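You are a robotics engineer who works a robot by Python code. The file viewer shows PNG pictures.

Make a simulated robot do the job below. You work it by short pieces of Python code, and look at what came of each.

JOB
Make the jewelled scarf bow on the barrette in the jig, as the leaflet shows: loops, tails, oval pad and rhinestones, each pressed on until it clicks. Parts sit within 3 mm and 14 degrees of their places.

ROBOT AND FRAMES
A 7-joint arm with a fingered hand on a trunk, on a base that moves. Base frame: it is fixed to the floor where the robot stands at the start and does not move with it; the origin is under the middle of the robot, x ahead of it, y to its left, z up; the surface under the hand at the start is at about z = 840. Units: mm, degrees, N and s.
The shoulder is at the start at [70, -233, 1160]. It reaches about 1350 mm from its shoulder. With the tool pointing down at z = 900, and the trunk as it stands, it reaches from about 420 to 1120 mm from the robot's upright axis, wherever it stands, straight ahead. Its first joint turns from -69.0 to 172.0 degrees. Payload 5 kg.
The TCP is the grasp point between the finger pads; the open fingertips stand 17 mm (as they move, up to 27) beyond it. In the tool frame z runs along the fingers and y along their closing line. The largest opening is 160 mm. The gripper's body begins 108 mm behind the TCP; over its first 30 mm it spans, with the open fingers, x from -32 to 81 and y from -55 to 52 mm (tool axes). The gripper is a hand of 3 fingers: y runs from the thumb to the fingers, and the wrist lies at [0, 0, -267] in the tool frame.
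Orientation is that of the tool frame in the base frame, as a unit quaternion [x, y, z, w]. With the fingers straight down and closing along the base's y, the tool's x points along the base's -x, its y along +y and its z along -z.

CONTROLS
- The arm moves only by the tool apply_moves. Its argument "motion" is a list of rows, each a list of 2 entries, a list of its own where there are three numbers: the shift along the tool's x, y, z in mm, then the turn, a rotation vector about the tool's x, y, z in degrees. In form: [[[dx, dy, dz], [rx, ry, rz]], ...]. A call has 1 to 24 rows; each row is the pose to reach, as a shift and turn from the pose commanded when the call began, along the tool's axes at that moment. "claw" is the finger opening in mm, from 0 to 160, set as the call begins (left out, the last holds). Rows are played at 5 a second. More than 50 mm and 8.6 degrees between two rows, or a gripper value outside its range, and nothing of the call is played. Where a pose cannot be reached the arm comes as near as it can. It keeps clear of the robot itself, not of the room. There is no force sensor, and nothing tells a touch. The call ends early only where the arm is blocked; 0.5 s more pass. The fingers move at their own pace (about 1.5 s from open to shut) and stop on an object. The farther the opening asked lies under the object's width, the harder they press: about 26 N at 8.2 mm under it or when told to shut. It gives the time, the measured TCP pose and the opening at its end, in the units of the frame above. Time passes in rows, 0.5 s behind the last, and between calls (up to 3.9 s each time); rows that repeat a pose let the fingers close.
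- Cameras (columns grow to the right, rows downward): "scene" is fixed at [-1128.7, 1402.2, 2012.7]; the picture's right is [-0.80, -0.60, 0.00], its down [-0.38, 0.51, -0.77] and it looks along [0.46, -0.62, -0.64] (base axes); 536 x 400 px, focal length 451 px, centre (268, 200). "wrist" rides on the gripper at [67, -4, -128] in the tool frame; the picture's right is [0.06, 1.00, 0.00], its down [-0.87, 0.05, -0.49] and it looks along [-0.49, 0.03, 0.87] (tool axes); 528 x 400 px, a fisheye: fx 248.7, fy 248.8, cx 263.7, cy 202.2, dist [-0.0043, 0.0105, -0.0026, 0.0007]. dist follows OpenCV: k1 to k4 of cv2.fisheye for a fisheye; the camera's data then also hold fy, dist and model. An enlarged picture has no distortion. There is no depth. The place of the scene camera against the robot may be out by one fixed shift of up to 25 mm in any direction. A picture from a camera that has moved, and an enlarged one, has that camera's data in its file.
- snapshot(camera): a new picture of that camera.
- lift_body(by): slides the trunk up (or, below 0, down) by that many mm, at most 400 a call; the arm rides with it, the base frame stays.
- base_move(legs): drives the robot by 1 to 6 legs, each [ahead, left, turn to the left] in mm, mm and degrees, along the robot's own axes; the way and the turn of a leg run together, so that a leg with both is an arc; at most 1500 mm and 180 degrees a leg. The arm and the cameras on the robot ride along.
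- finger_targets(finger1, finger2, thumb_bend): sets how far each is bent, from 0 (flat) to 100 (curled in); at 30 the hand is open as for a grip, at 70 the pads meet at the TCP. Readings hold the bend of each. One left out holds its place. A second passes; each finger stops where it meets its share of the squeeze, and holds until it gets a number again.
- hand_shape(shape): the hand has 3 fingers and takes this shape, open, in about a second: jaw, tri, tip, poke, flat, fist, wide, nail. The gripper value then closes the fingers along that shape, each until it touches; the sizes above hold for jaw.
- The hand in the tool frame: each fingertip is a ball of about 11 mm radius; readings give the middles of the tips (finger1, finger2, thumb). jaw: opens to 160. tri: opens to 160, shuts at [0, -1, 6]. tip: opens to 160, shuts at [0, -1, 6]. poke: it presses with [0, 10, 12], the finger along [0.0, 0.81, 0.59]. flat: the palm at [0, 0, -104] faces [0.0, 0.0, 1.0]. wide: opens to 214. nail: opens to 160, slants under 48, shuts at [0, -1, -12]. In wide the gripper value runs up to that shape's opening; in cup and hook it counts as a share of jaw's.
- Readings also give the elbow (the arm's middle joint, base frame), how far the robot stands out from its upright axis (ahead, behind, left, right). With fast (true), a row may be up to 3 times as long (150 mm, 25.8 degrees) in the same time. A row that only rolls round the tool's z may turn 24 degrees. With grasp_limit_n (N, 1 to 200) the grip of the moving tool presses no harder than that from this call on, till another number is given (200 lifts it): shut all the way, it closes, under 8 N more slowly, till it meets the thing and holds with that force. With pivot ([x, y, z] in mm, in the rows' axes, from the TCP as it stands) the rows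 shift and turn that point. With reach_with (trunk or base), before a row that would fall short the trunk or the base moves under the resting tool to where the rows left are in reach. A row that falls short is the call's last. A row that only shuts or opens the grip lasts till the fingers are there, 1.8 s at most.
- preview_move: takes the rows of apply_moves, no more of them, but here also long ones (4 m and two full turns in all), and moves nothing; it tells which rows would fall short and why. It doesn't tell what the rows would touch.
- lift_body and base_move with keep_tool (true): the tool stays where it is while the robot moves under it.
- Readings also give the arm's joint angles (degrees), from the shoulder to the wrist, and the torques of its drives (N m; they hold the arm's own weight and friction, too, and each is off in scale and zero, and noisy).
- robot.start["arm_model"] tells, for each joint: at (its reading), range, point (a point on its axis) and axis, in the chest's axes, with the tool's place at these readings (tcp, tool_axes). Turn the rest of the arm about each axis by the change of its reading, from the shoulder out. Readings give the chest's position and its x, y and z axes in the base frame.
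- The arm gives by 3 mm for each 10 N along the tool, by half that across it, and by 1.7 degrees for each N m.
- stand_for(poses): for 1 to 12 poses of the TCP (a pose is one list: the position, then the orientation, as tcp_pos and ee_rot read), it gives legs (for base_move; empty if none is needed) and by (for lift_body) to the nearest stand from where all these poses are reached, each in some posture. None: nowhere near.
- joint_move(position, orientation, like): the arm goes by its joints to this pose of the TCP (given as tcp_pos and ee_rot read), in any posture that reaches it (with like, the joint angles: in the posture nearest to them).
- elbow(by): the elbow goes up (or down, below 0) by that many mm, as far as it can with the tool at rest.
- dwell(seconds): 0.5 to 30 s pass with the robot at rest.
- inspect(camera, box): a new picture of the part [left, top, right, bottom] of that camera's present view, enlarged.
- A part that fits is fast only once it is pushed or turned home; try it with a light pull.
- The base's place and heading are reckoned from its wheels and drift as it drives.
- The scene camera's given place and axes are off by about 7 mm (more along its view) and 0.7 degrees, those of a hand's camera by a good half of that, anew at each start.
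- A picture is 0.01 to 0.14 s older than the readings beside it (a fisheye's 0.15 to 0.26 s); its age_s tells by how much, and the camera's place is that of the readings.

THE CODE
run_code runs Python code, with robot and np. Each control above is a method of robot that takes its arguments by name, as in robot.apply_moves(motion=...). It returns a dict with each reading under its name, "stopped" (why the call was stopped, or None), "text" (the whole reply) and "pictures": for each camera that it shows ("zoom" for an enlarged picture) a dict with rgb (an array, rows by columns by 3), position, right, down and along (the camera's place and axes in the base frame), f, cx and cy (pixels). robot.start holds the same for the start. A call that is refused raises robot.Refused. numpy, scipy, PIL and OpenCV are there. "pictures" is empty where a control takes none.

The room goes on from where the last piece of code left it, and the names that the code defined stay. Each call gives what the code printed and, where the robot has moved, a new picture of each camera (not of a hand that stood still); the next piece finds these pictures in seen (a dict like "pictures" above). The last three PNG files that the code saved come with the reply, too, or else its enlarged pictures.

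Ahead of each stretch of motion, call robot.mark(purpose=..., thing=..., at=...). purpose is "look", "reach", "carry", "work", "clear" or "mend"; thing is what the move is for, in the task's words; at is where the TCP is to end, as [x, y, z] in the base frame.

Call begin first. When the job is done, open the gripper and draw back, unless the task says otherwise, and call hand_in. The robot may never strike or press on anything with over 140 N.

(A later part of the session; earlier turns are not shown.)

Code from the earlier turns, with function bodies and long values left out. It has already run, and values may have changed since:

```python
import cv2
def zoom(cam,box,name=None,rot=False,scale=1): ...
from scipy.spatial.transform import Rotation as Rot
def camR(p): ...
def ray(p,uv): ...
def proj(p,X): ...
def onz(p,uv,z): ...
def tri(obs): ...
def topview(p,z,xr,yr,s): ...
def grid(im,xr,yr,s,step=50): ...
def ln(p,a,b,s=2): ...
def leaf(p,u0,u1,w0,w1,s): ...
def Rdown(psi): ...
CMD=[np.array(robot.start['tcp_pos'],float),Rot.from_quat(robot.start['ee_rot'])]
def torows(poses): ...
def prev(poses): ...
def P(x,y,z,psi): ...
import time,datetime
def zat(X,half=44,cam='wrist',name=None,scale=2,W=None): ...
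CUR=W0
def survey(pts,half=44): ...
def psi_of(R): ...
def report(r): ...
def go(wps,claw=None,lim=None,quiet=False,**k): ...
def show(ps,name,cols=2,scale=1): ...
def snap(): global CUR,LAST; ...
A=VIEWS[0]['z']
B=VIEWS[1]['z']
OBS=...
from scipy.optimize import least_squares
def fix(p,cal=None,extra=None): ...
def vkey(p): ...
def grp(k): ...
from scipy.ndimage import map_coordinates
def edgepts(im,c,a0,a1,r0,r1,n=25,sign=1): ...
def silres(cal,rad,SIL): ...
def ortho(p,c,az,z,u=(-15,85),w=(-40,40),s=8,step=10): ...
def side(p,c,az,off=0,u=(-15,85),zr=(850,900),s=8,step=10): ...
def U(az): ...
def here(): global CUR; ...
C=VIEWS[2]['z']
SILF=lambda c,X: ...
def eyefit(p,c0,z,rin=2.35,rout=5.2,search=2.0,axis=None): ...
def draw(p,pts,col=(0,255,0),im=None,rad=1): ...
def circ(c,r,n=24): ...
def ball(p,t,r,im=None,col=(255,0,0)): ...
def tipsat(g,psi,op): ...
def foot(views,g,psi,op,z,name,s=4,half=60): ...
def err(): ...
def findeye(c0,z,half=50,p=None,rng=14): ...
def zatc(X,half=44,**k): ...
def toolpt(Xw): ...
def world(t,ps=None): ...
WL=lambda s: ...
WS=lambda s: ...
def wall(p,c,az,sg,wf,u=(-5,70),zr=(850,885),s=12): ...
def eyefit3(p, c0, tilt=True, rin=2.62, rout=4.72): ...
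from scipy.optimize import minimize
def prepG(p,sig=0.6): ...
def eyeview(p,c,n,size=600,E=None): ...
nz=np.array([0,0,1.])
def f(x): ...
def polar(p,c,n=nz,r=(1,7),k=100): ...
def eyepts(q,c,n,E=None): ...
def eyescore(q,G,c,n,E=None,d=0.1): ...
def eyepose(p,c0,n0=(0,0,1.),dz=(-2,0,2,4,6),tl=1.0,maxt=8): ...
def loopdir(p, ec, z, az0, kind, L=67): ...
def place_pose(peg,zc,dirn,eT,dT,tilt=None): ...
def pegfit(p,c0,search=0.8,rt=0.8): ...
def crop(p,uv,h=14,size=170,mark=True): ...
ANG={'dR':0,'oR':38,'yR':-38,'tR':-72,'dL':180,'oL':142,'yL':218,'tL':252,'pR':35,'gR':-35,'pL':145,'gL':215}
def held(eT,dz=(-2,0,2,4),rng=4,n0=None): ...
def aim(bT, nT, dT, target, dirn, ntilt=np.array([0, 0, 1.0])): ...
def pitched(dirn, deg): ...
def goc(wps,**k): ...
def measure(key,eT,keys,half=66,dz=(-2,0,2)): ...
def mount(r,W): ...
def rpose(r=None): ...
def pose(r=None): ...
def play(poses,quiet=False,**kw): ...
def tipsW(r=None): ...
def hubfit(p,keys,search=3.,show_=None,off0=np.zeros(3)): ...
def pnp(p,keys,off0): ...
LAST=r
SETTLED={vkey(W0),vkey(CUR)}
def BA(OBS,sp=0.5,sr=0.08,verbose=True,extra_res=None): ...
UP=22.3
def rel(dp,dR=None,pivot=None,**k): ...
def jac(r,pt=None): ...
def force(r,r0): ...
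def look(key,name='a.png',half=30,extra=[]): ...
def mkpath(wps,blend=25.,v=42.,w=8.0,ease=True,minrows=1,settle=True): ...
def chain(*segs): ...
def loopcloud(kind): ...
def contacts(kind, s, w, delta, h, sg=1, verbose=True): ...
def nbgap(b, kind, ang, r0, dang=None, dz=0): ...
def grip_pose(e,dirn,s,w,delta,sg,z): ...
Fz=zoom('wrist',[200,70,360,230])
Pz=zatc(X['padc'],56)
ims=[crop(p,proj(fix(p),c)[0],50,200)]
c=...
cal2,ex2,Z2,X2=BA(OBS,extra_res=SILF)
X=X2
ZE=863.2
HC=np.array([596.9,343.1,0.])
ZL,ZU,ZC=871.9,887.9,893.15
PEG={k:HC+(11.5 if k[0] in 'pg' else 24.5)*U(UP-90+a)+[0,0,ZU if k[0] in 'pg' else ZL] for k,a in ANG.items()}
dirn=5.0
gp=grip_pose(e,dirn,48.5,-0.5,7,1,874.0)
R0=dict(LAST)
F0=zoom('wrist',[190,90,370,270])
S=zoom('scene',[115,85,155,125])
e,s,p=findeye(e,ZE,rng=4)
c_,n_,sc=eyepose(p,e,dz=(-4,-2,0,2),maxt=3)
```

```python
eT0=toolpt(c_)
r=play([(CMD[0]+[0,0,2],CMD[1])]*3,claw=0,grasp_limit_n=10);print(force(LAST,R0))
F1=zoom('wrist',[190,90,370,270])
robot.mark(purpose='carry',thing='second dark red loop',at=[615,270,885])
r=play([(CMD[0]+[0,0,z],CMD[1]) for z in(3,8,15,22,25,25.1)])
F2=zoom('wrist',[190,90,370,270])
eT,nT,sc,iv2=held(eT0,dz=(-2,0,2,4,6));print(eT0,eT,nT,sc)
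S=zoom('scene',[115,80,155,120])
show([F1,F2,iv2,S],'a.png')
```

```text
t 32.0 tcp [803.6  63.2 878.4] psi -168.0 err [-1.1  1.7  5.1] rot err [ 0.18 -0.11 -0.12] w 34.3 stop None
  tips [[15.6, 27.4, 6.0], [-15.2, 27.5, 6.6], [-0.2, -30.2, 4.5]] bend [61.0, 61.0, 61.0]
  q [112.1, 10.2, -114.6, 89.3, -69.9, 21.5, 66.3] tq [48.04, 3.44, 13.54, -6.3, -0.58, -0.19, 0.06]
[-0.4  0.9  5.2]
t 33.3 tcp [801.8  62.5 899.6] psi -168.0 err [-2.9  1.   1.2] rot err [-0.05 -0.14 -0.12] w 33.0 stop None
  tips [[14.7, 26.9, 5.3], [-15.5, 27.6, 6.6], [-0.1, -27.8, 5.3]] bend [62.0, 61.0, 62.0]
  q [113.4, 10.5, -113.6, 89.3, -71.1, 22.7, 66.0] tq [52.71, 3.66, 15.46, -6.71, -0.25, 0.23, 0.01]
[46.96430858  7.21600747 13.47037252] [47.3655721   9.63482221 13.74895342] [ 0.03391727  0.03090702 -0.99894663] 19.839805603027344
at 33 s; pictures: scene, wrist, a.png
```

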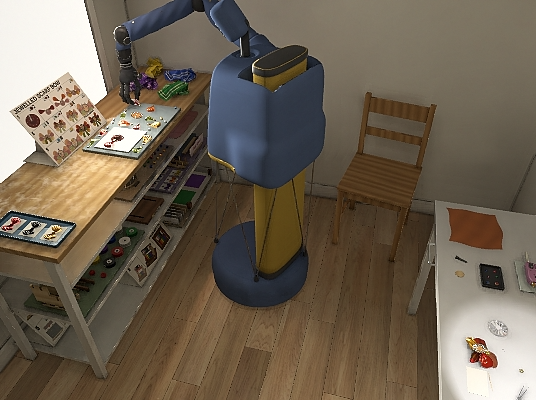

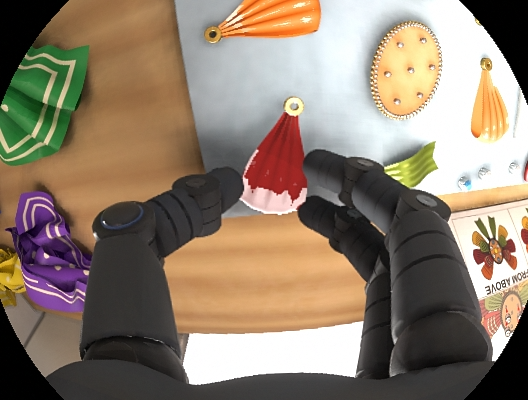

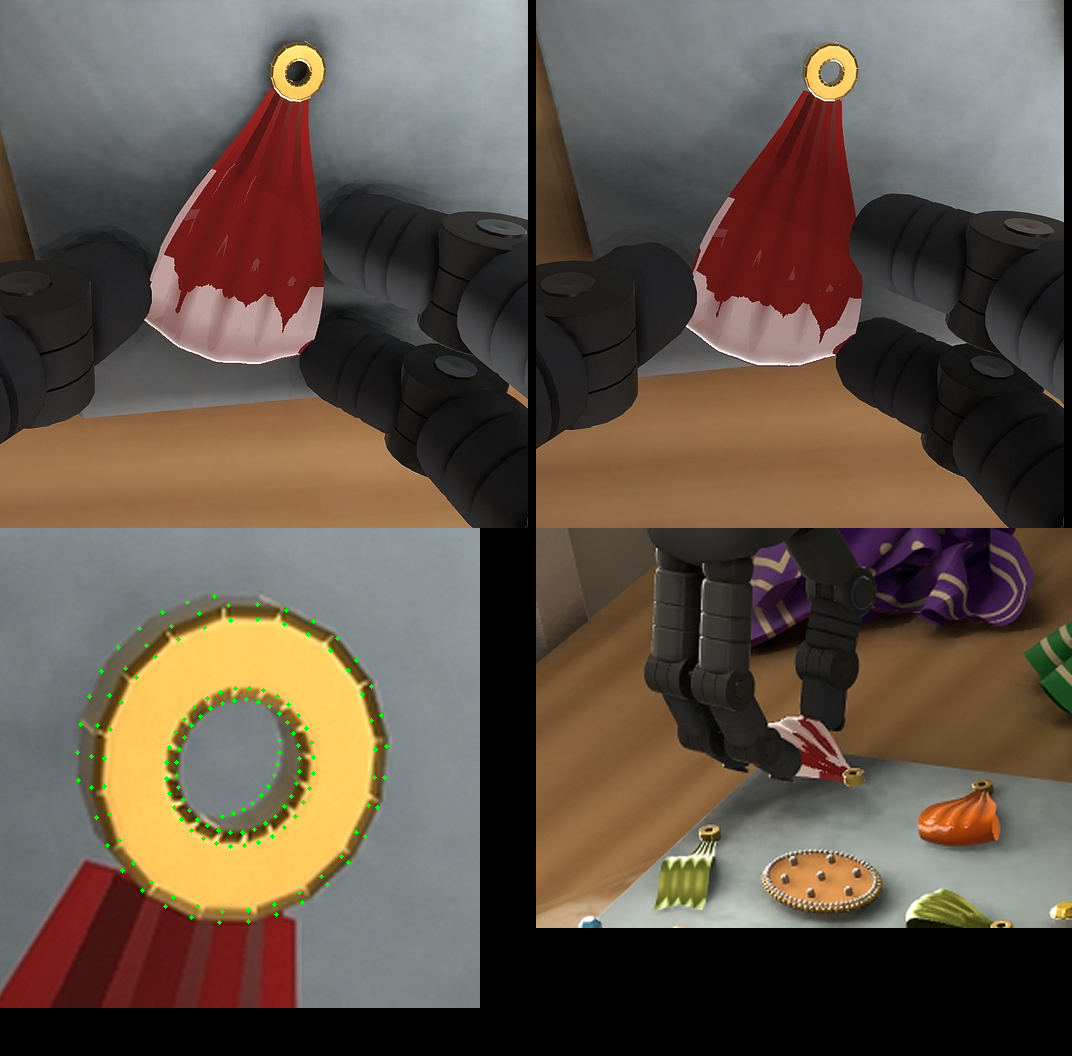

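```python
def dirT(delta,sg=1):
    return np.array([-np.cos(np.radians(delta)),-np.sin(np.radians(delta)),0]) if sg>0 else np.array([np.cos(np.radians(delta)),-np.sin(np.radians(delta)),0])
Fz=zoom('wrist',[210,80,350,230]);show([ortho(Fz,world(eT),psi_of(pose()[1])-180-8.5,world(eT)[2]+2,s=6)],'b.png')
dT=dirT(8.5);nT=np.array([0.02,0.02,-1.]);nT/=np.linalg.norm(nT)
dirn=UP-90+4
tp=aim(eT-6*nT,nT,dT,PEG['dR']+[0,0,7],dirn,pitched(dirn,3));print(tp[0],psi_of(tp[1]))
print(prev([tp])['text'])
wps=[P(750,130,928,170),(tp[0]+22*U(dirn)+[0,0,24],tp[1]),(tp[0]+[0,0,12],tp[1]),tp]
r=goc(wps,v=32,blend=30)
ks=[k for k in PEG if k not in('dL','dR')]
off,eT,nT2,d,H,iv=measure('dR',eT,ks,half=52)
show([draw(H,[PEG[k]+off for k in PEG]),iv],'a.png')
```

```text
[624.78179288 276.60160962 900.02028363] 124.8031168539327
every row is in reach
fingertips at the last pose, as now bent (base frame): [[637.0, 306.0, 896.0], [655.0, 282.0, 897.0], [600.0, 262.0, 896.0]]
t 36.0 tcp [624.8 277.1 898.9] psi 124.8 err [-2.   2.5  0.9] rot err [ 0.15  0.32 -0.16] w 33.0 stop None
  tips [[14.7, 26.9, 5.3], [-15.5, 27.6, 6.6], [-0.1, -27.8, 5.3]] bend [62.0, 61.0, 62.0]
  q [114.4, -6.6, -105.2, 95.5, -70.9, 21.1, 157.5] tq [44.66, 7.51, 15.9, -6.99, -0.25, 0.0, 0.0]
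hub off [-2.29 -0.68  0.69] 11 1.18 | eT [47.35  9.59 13.98] n(world) [-0.02   0.053  0.998] 19.7 | eyelet bottom - peg top [ 0.61 -0.34  5.67]
at 36 s; pictures: scene, wrist, b.png, a.png
```

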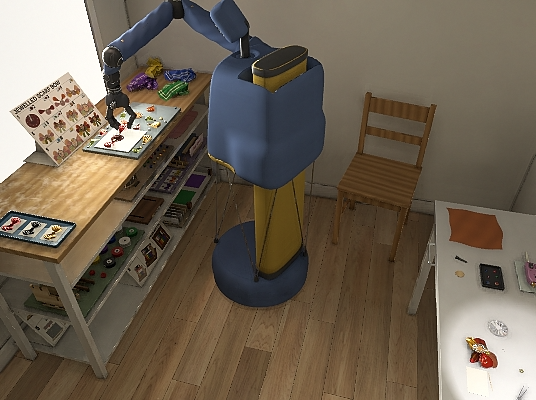

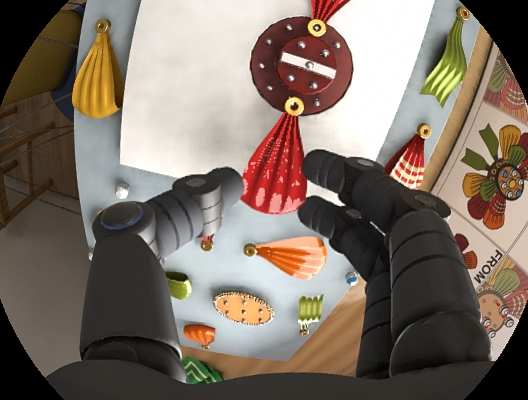

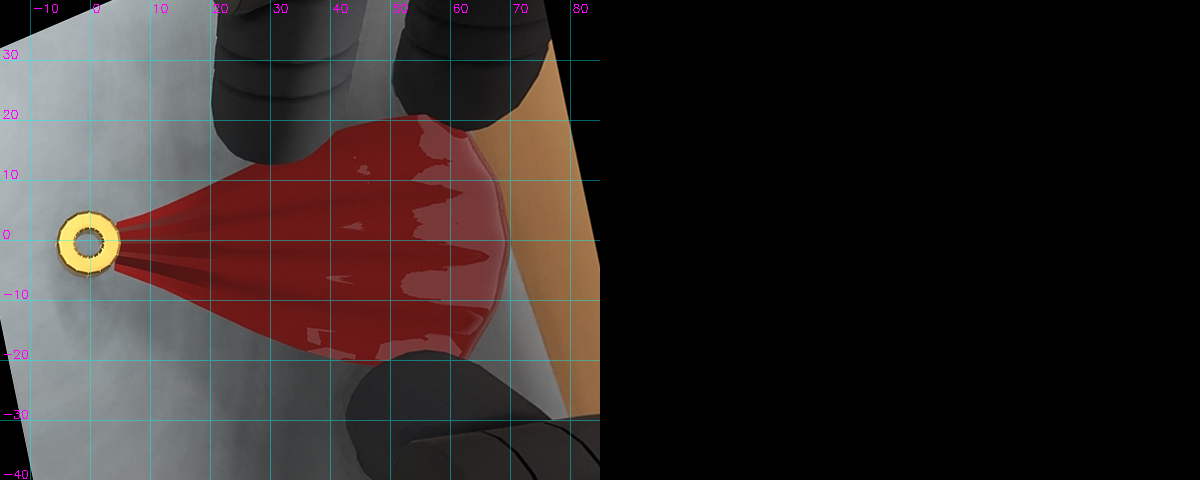

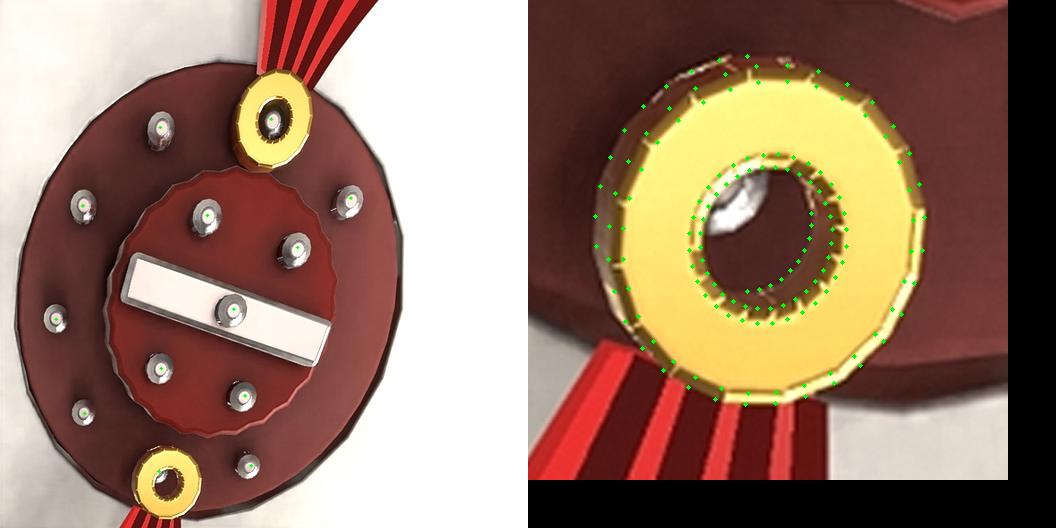

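```python
def hubfit6(p,keys,search=4.,show_=None):
    o,n,rms=hubfit(p,keys,search=search);q=fix(p);c0=HC+[0,0,882]
    tf=lambda x,Y:c0+Rot.from_rotvec(x[3:],degrees=True).apply(Y-c0)+x[:3]
    x=np.r_[o,0,0,0]
    for srch in(0.5,0.25):
        obs=[]
        for k in keys:
            c,s=pegfit(p,tf(x,PEG[k]),srch)
            if s>2.5:obs.append((k,proj(q,c)[0]))
        f=lambda x:np.r_[np.concatenate([proj(q,tf(x,PEG[k]))[0]-uv for k,uv in obs]),x[2]*0.2,x[3:5]*0.6,x[5]*0.2]
        s=least_squares(f,x,loss='soft_l1',f_scale=0.4);x=s.x
    if show_:show([crop(p,uv,16,110) for k,uv in obs],show_,cols=8)
    return x,(lambda Y:tf(x,Y)),len(obs),float(np.sqrt((s.fun**2).mean()))
def measure(key,eT,keys,half=52,dz=(-2,0,2),nT=None,fresh=True):
    global TF
    H=zatc(HC+[0,0,880],half)
    x,TF,n,rms=hubfit6(H,keys);eT,nf,sc,iv=held(eT,dz=dz,n0=nT)
    nu=nf if nT is None else nT
    b=world(eT-6*nu);d=b-TF(PEG[key])
    print('hub',np.round(x,2),n,round(rms,2),'| eT',np.round(eT,2),'n(world)',np.round(pose()[1].apply(nf),3),round(sc,1),'| eyelet bottom - peg top',np.round(d,2))
    return x,eT,nf,d,draw(H,[TF(PEG[k]) for k in PEG]),iv
x,eT,nT2,d,Hi,iv=measure('dR',eT,ks,nT=nT)
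R0=dict(LAST)
robot.mark(purpose='work',thing='second dark red loop',at=[float(a) for a in pose()[0]-[d[0],d[1],d[2]+5]])
c=CMD[0]-[d[0],d[1],0]
r=play([(c-[0,0,z],CMD[1]) for z in (1.5,3.5,5.5,7.5,d[2]+3.5,d[2]+3.5)]);print(force(LAST,R0))
x,eT2,nT2,d,Hi,iv=measure('dR',eT,ks,dz=(-6,-4,-2,0,2))
Fz=zoom('wrist',[200,70,370,240])
show([Hi,iv,Fz],'a.png')
```

```text
hub [-2.22 -0.66  0.24 -0.02  0.02 -0.69] 11 0.19 | eT [47.36  9.57 14.12] n(world) [-0.017  0.051  0.999] 19.6 | eyelet bottom - peg top [ 0.77 -0.19  5.98]
t 37.6 tcp [623.9 277.2 890. ] psi 125.0 err [-2.2  2.4  1.5] rot err [ 0.09 -0.04 -0.32] w 32.9 stop None
  tips [[14.7, 26.9, 5.3], [-15.5, 27.6, 6.6], [-0.1, -27.8, 5.3]] bend [62.0, 61.0, 62.0]
  q [113.9, -6.9, -105.5, 95.6, -70.9, 20.4, 157.8] tq [44.71, 8.89, 16.09, -6.25, -0.43, 0.14, 0.35]
[ 0.4  0.8 -0.7]
hub [-1.56  1.19 -1.04 -0.48 -0.11 -0.64] 11 0.26 | eT [47.56  9.83 12.31] n(world) [-0.023  0.032  0.999] 19.6 | eyelet bottom - peg top [-0.24 -0.2  -1.19]
at 38 s; pictures: scene, wrist, a.png
```

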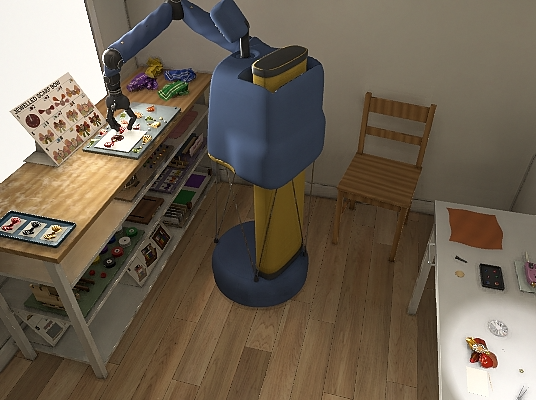

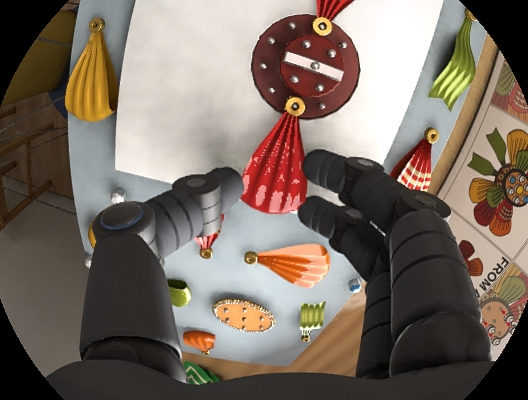

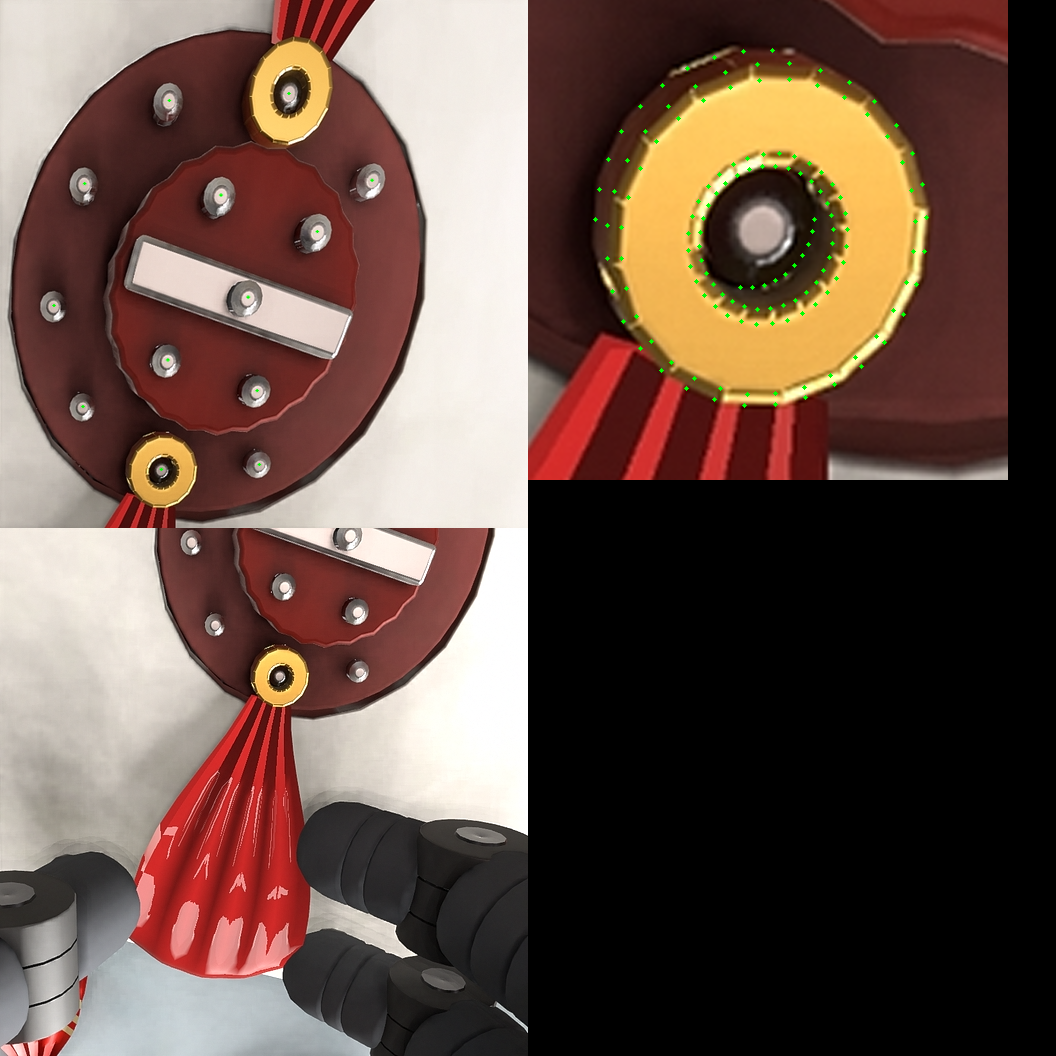

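```python
def seatcheck(key,keys,dirn,name,L=67,extra=[]):
    global TF
    H=zatc(HC+[0,0,880],52);x,TF,n,rms=hubfit6(H,keys);pk=TF(PEG[key])
    c0,s,p=findeye(pk,pk[2]+1.3,half=44,rng=3);c_,n_,sc=eyepose(p,c0,dz=(-5,-3,-1,1),maxt=5)
    print('hub',np.round(x,2),round(rms,2),'eyelet top - peg top',np.round(c_-pk,2),'axis',np.round(n_,3),'tool',np.round(toolpt(c_),2))
    Fz=zatc(pk+30*U(dirn),80)
    show([ortho(Fz,pk,dirn+x[5],pk[2]+4,s=6),eyeview(p,c_,n_,480)]+extra,name);return c_-pk
c=CMD[0].copy()
r=play([(c-[0,0,z],CMD[1]) for z in (1.5,3,4,4)]);print(force(LAST,R0))
seatcheck('dR',ks,UP-90,'a.png')
```

```text
t 38.6 tcp [623.5 276.4 886.5] psi 125.0 err [-2.6  1.6  2. ] rot err [-0.02  0.02 -0.32] w 33.2 stop None
  tips [[14.7, 26.9, 5.3], [-15.5, 27.6, 6.6], [-0.1, -27.8, 5.3]] bend [62.0, 62.0, 62.0]
  q [113.6, -6.9, -105.6, 95.6, -70.8, 20.1, 157.8] tq [42.79, 7.35, 15.79, -5.49, -0.3, 0.13, 0.05]
[0.7 0.3 2.4]
hub [-1.48  0.8   0.12 -0.05  0.15 -0.55] 0.32 eyelet top - peg top [ 0.31 -0.1   0.4 ] axis [0.009 0.018 1.   ] tool [47.45  9.64 13.02]
at 39 s; pictures: scene, wrist, a.png
```

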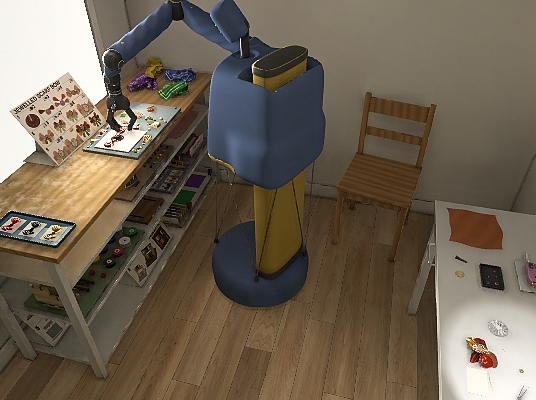

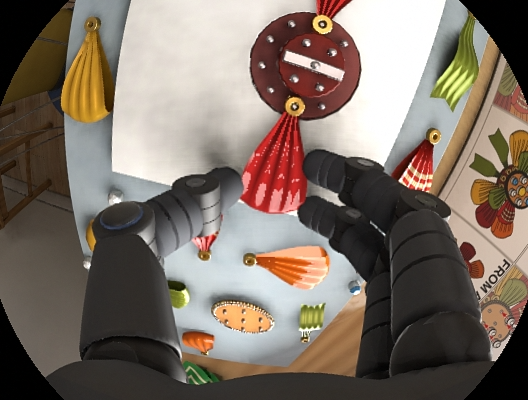

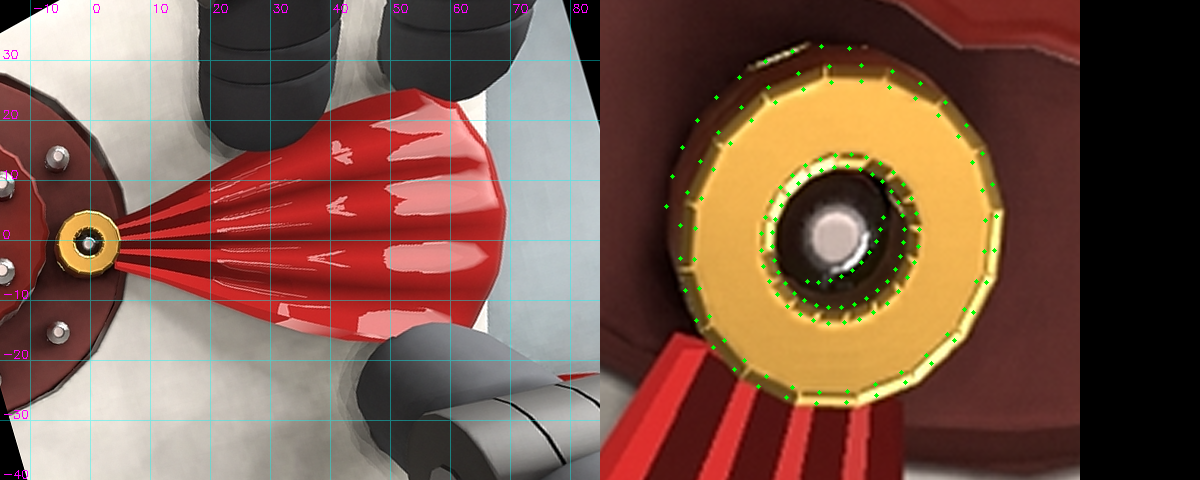

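```python
c=CMD[0].copy()
r=play([(c+[0,0,z],CMD[1]) for z in (2,4,5,5)]);print(force(LAST,R0))
seatcheck('dR',ks,UP-90,'a.png')
```

```text
t 39.5 tcp [624.1 275.  889. ] psi 125.0 err [-2.   0.2 -0.5] rot err [-0.02  0.02 -0.32] w 33.2 stop None
  tips [[14.7, 26.9, 5.3], [-15.5, 27.6, 6.6], [-0.1, -27.8, 5.3]] bend [62.0, 61.0, 62.0]
  q [113.8, -6.9, -105.4, 95.6, -71.0, 20.3, 157.8] tq [45.06, 7.72, 15.46, -7.9, -0.46, 0.26, 0.11]
[ 0.4  0.7 -0.9]
hub [-2.23  0.13  1.57 -1.77  0.24 -0.68] 0.34 eyelet top - peg top [ 0.33 -0.15 -0.07] axis [-0.025  0.025  0.999] tool [47.37  9.79 14.56]
at 40 s; pictures: scene, wrist, a.png
```

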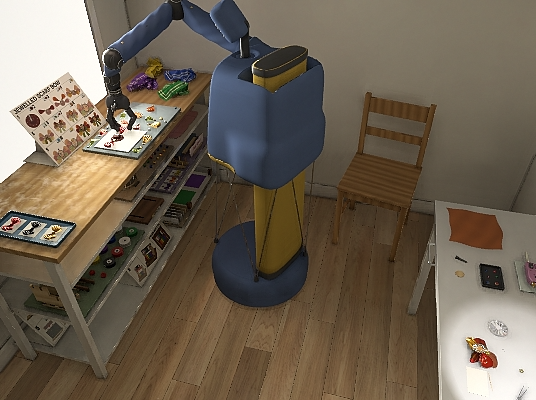

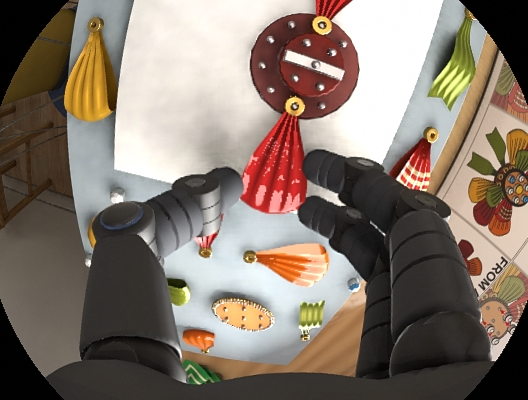

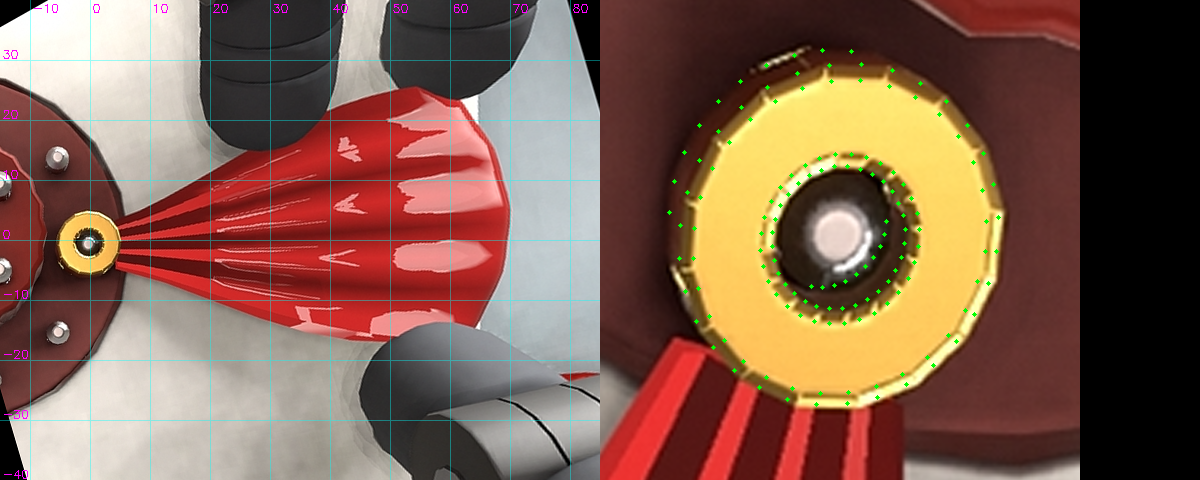

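```python
c=CMD[0].copy()
r=play([(c+[0,0,z],CMD[1]) for z in (1.5,2.5,2.5)]);print(force(LAST,R0))
S=zoom('scene',[100,118,140,152])
seatcheck('dR',ks,UP-90,'a.png',extra=[S,zatc(HC+[0,0,880],60)])
```

```text
t 40.2 tcp [625.3 276.7 893.5] psi 125.0 err [-0.8  1.9  1.5] rot err [ 0.09 -0.04 -0.32] w 33.2 stop None
  tips [[14.7, 26.9, 5.3], [-15.5, 27.6, 6.6], [-0.1, -27.8, 5.3]] bend [62.0, 61.0, 62.0]
  q [113.9, -6.9, -105.3, 95.5, -71.2, 20.5, 157.7] tq [46.24, 8.17, 15.46, -7.52, -0.34, 0.36, 0.14]
[ 0.8  0.7 -2.4]
hub [-2.67  0.95  2.8  -2.65  0.01 -0.7 ] 0.48 eyelet top - peg top [ 0.46 -0.24 -0.58] axis [-0.019  0.019  1.   ] tool [47.15  9.91 16.06]
at 40 s; pictures: scene, wrist, a.png
```

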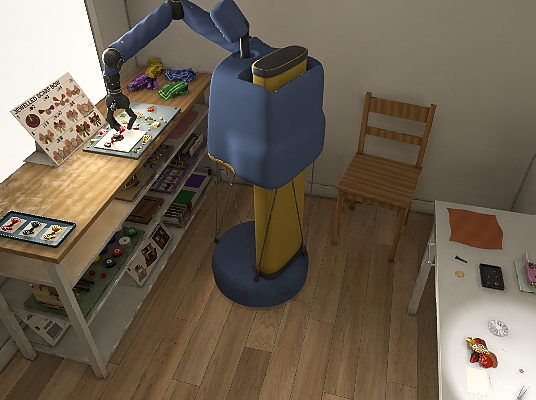

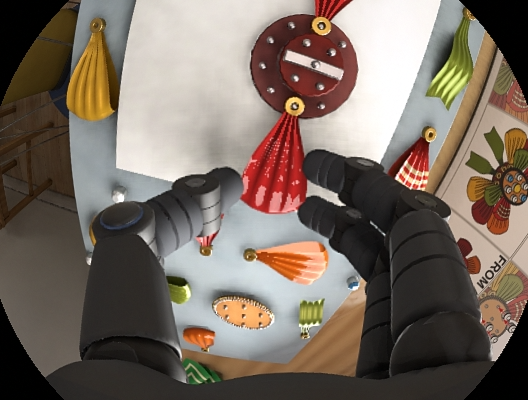

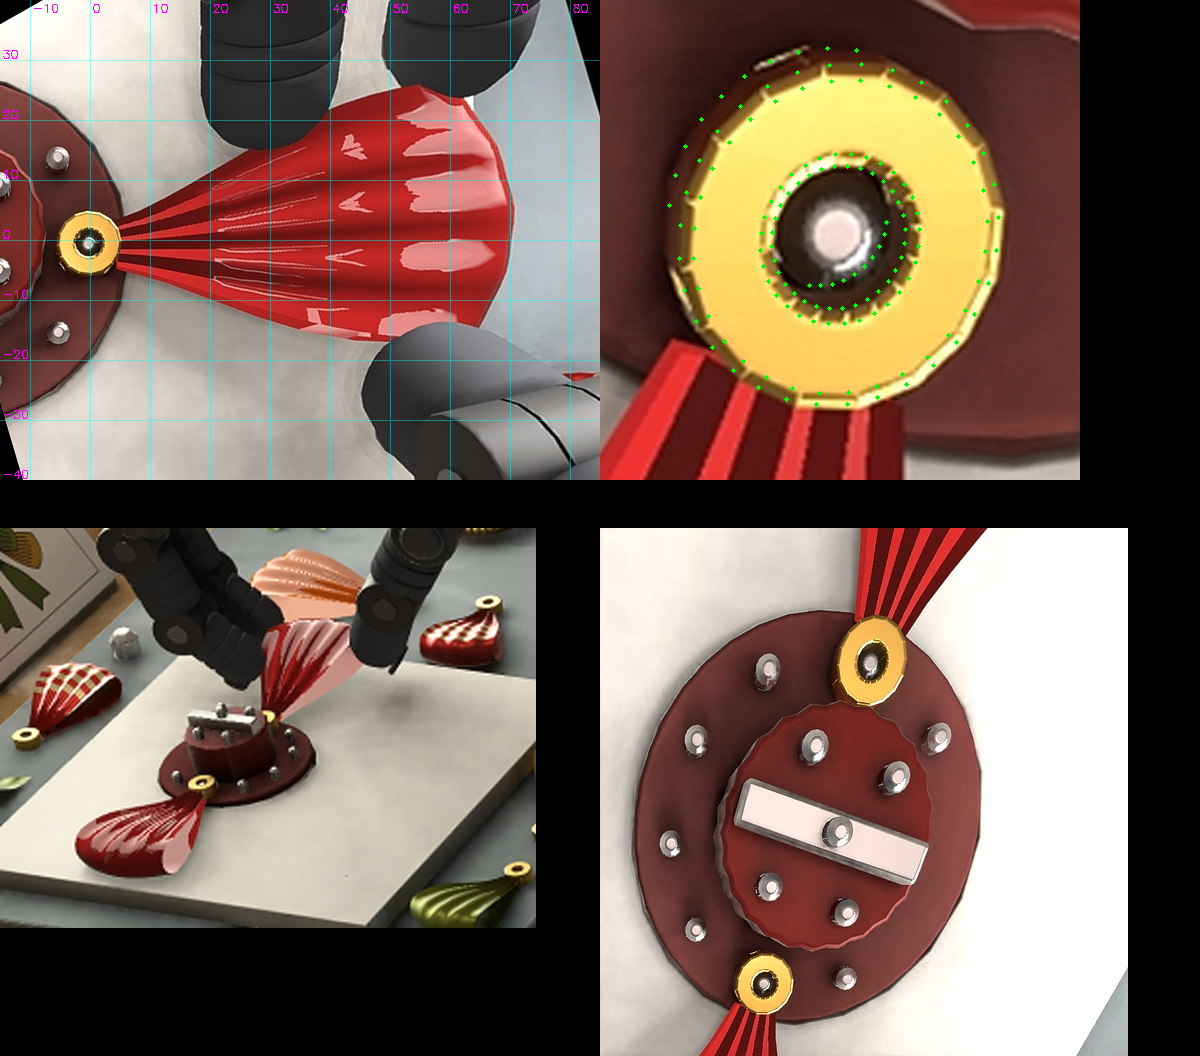

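```python
c=CMD[0].copy()
r=play([(c-[0,0,z],CMD[1]) for z in (2.5,5.5,8,8)],quiet=True)
robot.mark(purpose='clear',thing='second dark red loop',at=[625,277,915])
r=play([(CMD[0]+[0,0,z],CMD[1]) for z in (0.5,2,10,22,27,27.2)],claw=50)
seatcheck('dR',ks,UP-90,'a.png',extra=[zoom('scene',[100,118,140,152]),zatc(HC+[0,0,880],60)])
```

```text
t 43.5 tcp [623.6 275.9 912.2] psi 125.0 err [-2.5  1.1  1. ] rot err [ 0.03 -0.14 -0.32] w 49.2 stop None
  tips [[14.7, 36.4, 5.7], [-14.8, 35.6, 5.8], [-0.2, -36.7, 5.1]] bend [57.0, 58.0, 58.0]
  q [115.1, -6.6, -104.5, 95.4, -71.8, 21.8, 157.4] tq [46.27, 8.85, 15.1, -7.26, -0.57, -0.12, 0.09]
hub [-0.31  0.22  1.33 -0.17  0.09  0.17] 0.18 eyelet top - peg top [ 0.2  -0.26  0.17] axis [-0.027 -0.013  1.   ] tool [48.09 10.15 37.56]
at 44 s; pictures: scene, wrist, a.png
```

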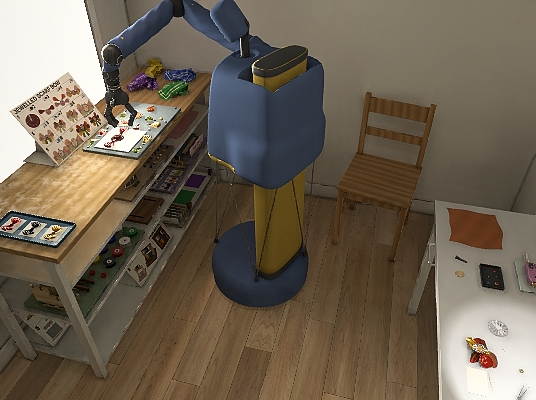

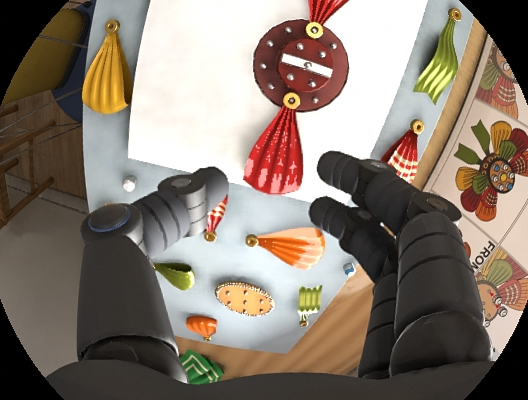

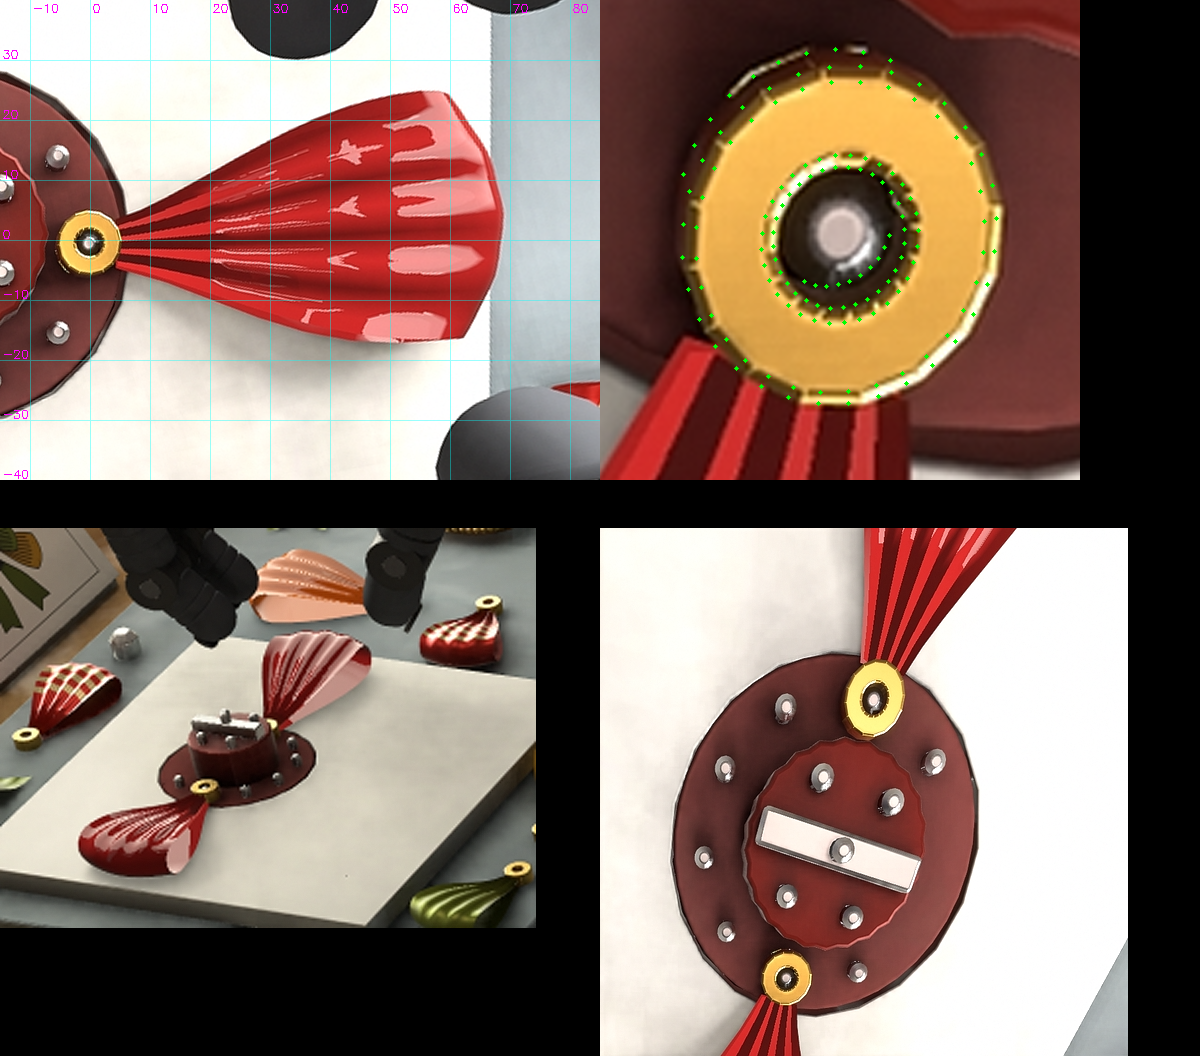

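```python
robot.mark(purpose='mend',thing='second dark red loop',at=[624,276,888])
r=go([(CMD[0]-[0,0,25.5],CMD[1])],v=12,settle=False,quiet=True)
r=play([tuple(CMD)],claw=0,grasp_limit_n=8);R0=dict(LAST)
def about(pt,axis,deg,base=None):
    b=base or CMD;p,R=pose();pv=np.array(pt)-(p-CMD[0]);Q=Rot.from_rotvec(np.array(axis,float)*np.radians(deg))
    return (pv+Q.apply(b[0]-pv),Q*b[1])
r=play([about(TF(PEG['dR']),nz,a) for a in(-1.2,-2.7,-4,-4.2,-4.2)]);print(force(LAST,R0))
seatcheck('dR',ks,UP-90,'a.png')
```

```text
t 46.1 tcp [623.7 277.  888. ] psi 125.0 err [-2.4  2.2  2.3] rot err [ 0.03 -0.14 -0.32] w 33.8 stop None
  tips [[14.9, 27.1, 5.1], [-14.7, 28.3, 5.5], [0.4, -27.9, 4.7]] bend [62.0, 61.0, 62.0]
  q [113.3, -6.9, -105.3, 95.7, -71.2, 19.8, 157.8] tq [45.45, 8.4, 15.99, -5.71, -0.28, 0.13, 0.02]
t 47.2 tcp [619.  275.7 886.9] psi 120.2 err [-3.7  2.   1.2] rot err [-0.11  0.19  0.2 ] w 33.9 stop None
  tips [[14.9, 27.1, 5.1], [-14.7, 28.3, 5.5], [0.4, -27.9, 4.7]] bend [62.0, 61.0, 62.0]
  q [112.7, -6.4, -104.5, 96.3, -71.8, 19.1, 162.7] tq [45.05, 7.08, 15.78, -6.17, -0.46, 0.3, 0.19]
[0.5 0.4 0.5]
hub [-1.32  0.25  0.65 -0.18 -0.45 -2.2 ] 0.47 eyelet top - peg top [-0.12 -0.42  0.17] axis [-0.013  0.019  1.   ] tool [47.09  9.78 13.97]
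at 47 s; pictures: scene, wrist, a.png
```

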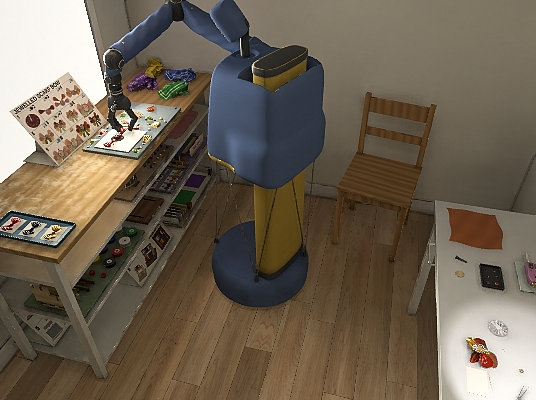

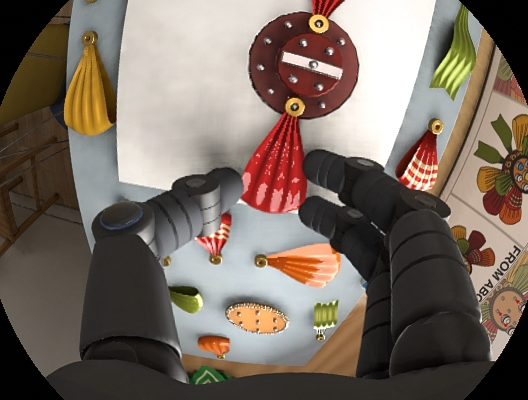

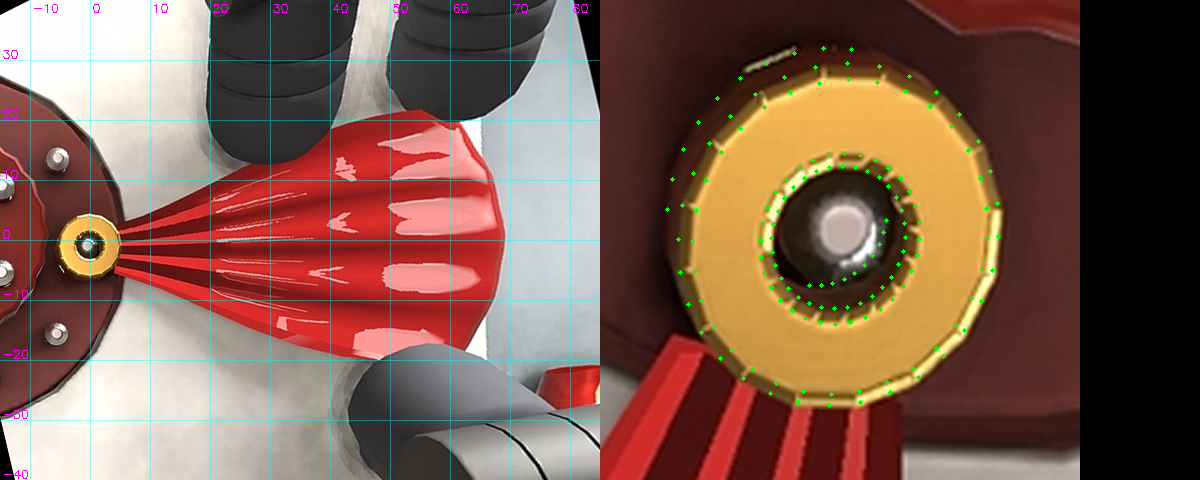

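```python
robot.mark(purpose='clear',thing='second dark red loop',at=[620,276,915])
r=play([(CMD[0]+[0,0,z],CMD[1]) for z in (0.5,2,10,22,27,27.2)],claw=50)
seatcheck('dR',ks,UP-90,'a.png',extra=[zoom('scene',[100,118,140,152]),zatc(HC+[0,0,880],60)])
e,s,p=findeye(X['eO1'],ZE,rng=8);print(e,s)
Fz=zatc(e+33*U(26),60);show([ortho(Fz,e,26,ZE+3,s=6)],'b.png')
```

```text
t 49.5 tcp [620.  276.3 913.7] psi 120.2 err [-2.7  2.6  0.8] rot err [-0.11  0.19  0.2 ] w 49.4 stop None
  tips [[15.0, 36.2, 7.4], [-15.8, 35.6, 7.6], [0.3, -36.6, 4.6]] bend [57.0, 57.0, 58.0]
  q [114.6, -6.2, -103.6, 95.9, -72.5, 21.2, 162.2] tq [45.2, 7.91, 14.79, -5.96, -0.35, -0.04, 0.09]
hub [-0.29  0.83  1.39 -0.35 -0.61 -1.51] 1.09 eyelet top - peg top [-0.28 -0.28  0.04] axis [-0.021  0.019  1.   ] tool [47.47  8.89 39.64]
[660.40468774 205.49809123 863.2       ] 9.60259572129357
at 50 s; pictures: scene, wrist, a.png, b.png
```

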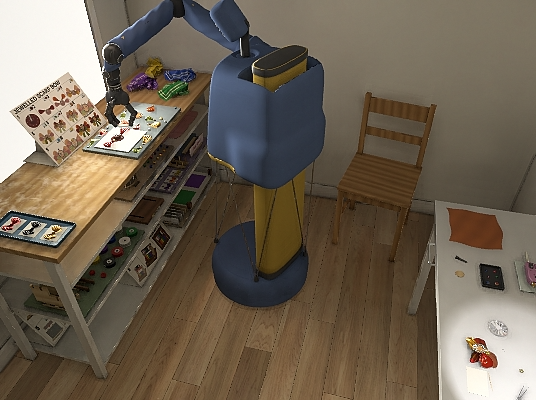

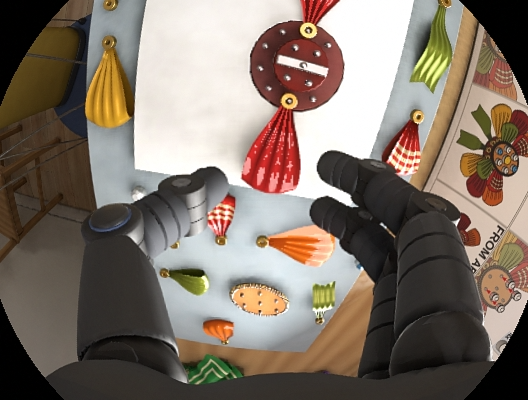

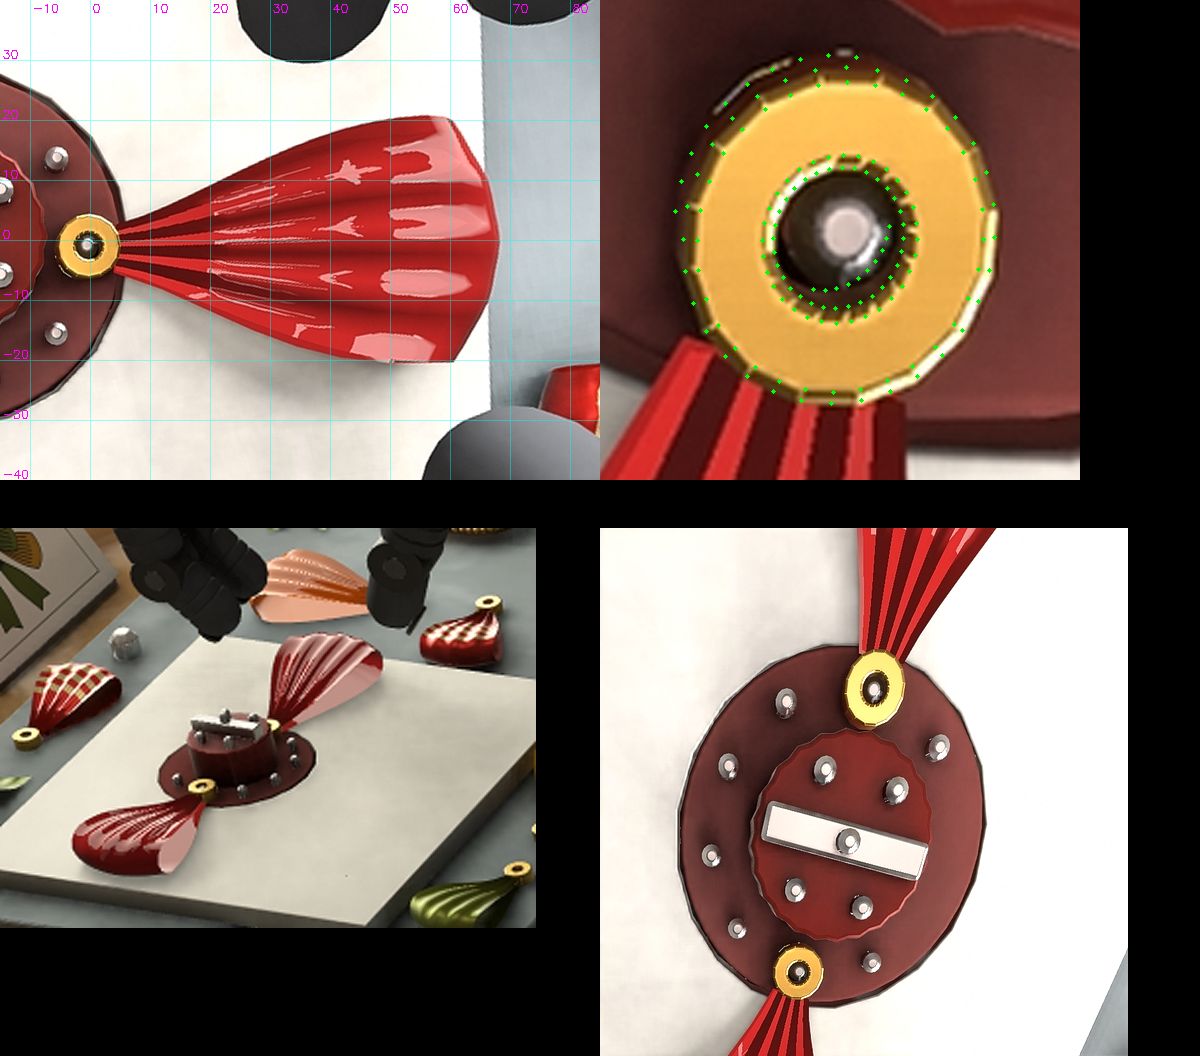

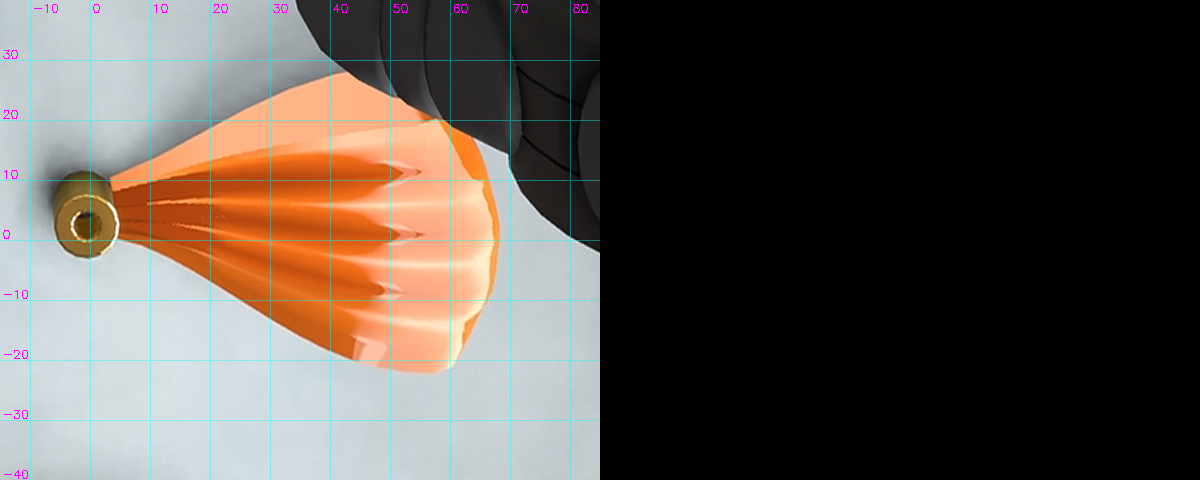

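```python
HX=np.zeros(6)
def hubfit6(p,keys,search=3.5,show_=None,rots=None):
    global HX
    q=fix(p);c0=HC+[0,0,882];im=p['rgb'].astype(np.float32)
    tf=lambda x,Y:c0+Rot.from_rotvec(x[3:],degrees=True).apply(np.array(Y)-c0)+x[:3]
    g=cv2.GaussianBlur(im.mean(2),(0,0),0.5)
    gr=cv2.GaussianBlur(np.clip((im[...,1]+im[...,2])/2/(im[...,0]+8),0,1),(0,0),0.7)
    a=np.linspace(0,2*np.pi,12,endpoint=False);cs=np.c_[np.cos(a),np.sin(a),0*a]
    ring=np.stack([cs*.25,cs*.55,cs*1.0,cs*1.6-[0,0,1],cs*2.5-[0,0,1.4]])
    Cc=np.array([PEG[k] for k in keys])
    def sc(x):
        pts=(tf(x,Cc)[:,None,None,:]+ring[None]).reshape(-1,3);uv=proj(q,pts)
        v=map_coordinates(g,[uv[:,1],uv[:,0]],order=1,mode='nearest').reshape(len(keys),5,12)
        w=map_coordinates(gr,[uv[:,1],uv[:,0]],order=1,mode='nearest').reshape(len(keys),5,12)
        i=v[:,:2].reshape(len(keys),-1)
        return (np.sqrt(np.clip(i.mean(1)[:,None]-v[:,2],0,60)).mean(1)-0.1*np.minimum(i.std(1),25)+8*(w[:,:4].mean((1,2))-w[:,4].mean(1))).mean()
    rots=HX[5]+np.array([-2,0,2.]) if rots is None else rots
    cand=[np.array([dx,dy,0,0,0,a]) for dx in np.arange(-search,search+1e-6,.35) for dy in np.arange(-search,search+1e-6,.35) for a in rots]
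    ss=np.array([sc(k) for k in cand]);best=None
    for i in np.argsort(-ss)[:3]:
        x0=cand[i][[0,1,2,5]];F=lambda y:-sc(np.array([y[0],y[1],y[2],0,0,y[3]]))
        s=minimize(F,x0,method='Nelder-Mead',options=dict(initial_simplex=np.vstack([x0,x0+np.diag([.2,.2,1.,.8])]),xatol=0.02,fatol=2e-3))
        if best is None or s.fun<best.fun:best=s
    x=np.array([*best.x[:3],0,0,best.x[3]])
    for srch in(0.35,0.2):
        obs=[]
        for k in keys:
            c,s=pegfit(p,tf(x,PEG[k]),srch)
            if s>2.5:obs.append((k,proj(q,c)[0]))
        f=lambda x:np.r_[np.concatenate([proj(q,tf(x,PEG[k]))[0]-uv for k,uv in obs]),x[2]*0.1,x[3:5]*0.6]
        s=least_squares(f,x,loss='soft_l1',f_scale=0.4);x=s.x
    if show_:show([crop(p,uv,16,110) for k,uv in obs],show_,cols=8)
    HX=x.copy()
    return x,(lambda Y:tf(x,Y)),len(obs),float(np.sqrt((s.fun**2).mean()))
t=time.time();seatcheck('dR',ks,UP-90,'a.png');print(time.time()-t)
```

```text
hub [-0.3   0.93  0.73 -0.05  0.07 -1.79] 0.33 eyelet top - peg top [-0.13 -0.38  1.45] axis [-0.032 -0.001  0.999] tool [47.51  8.83 39.11]
11.203509092330933
at 50 s; pictures: a.png
```

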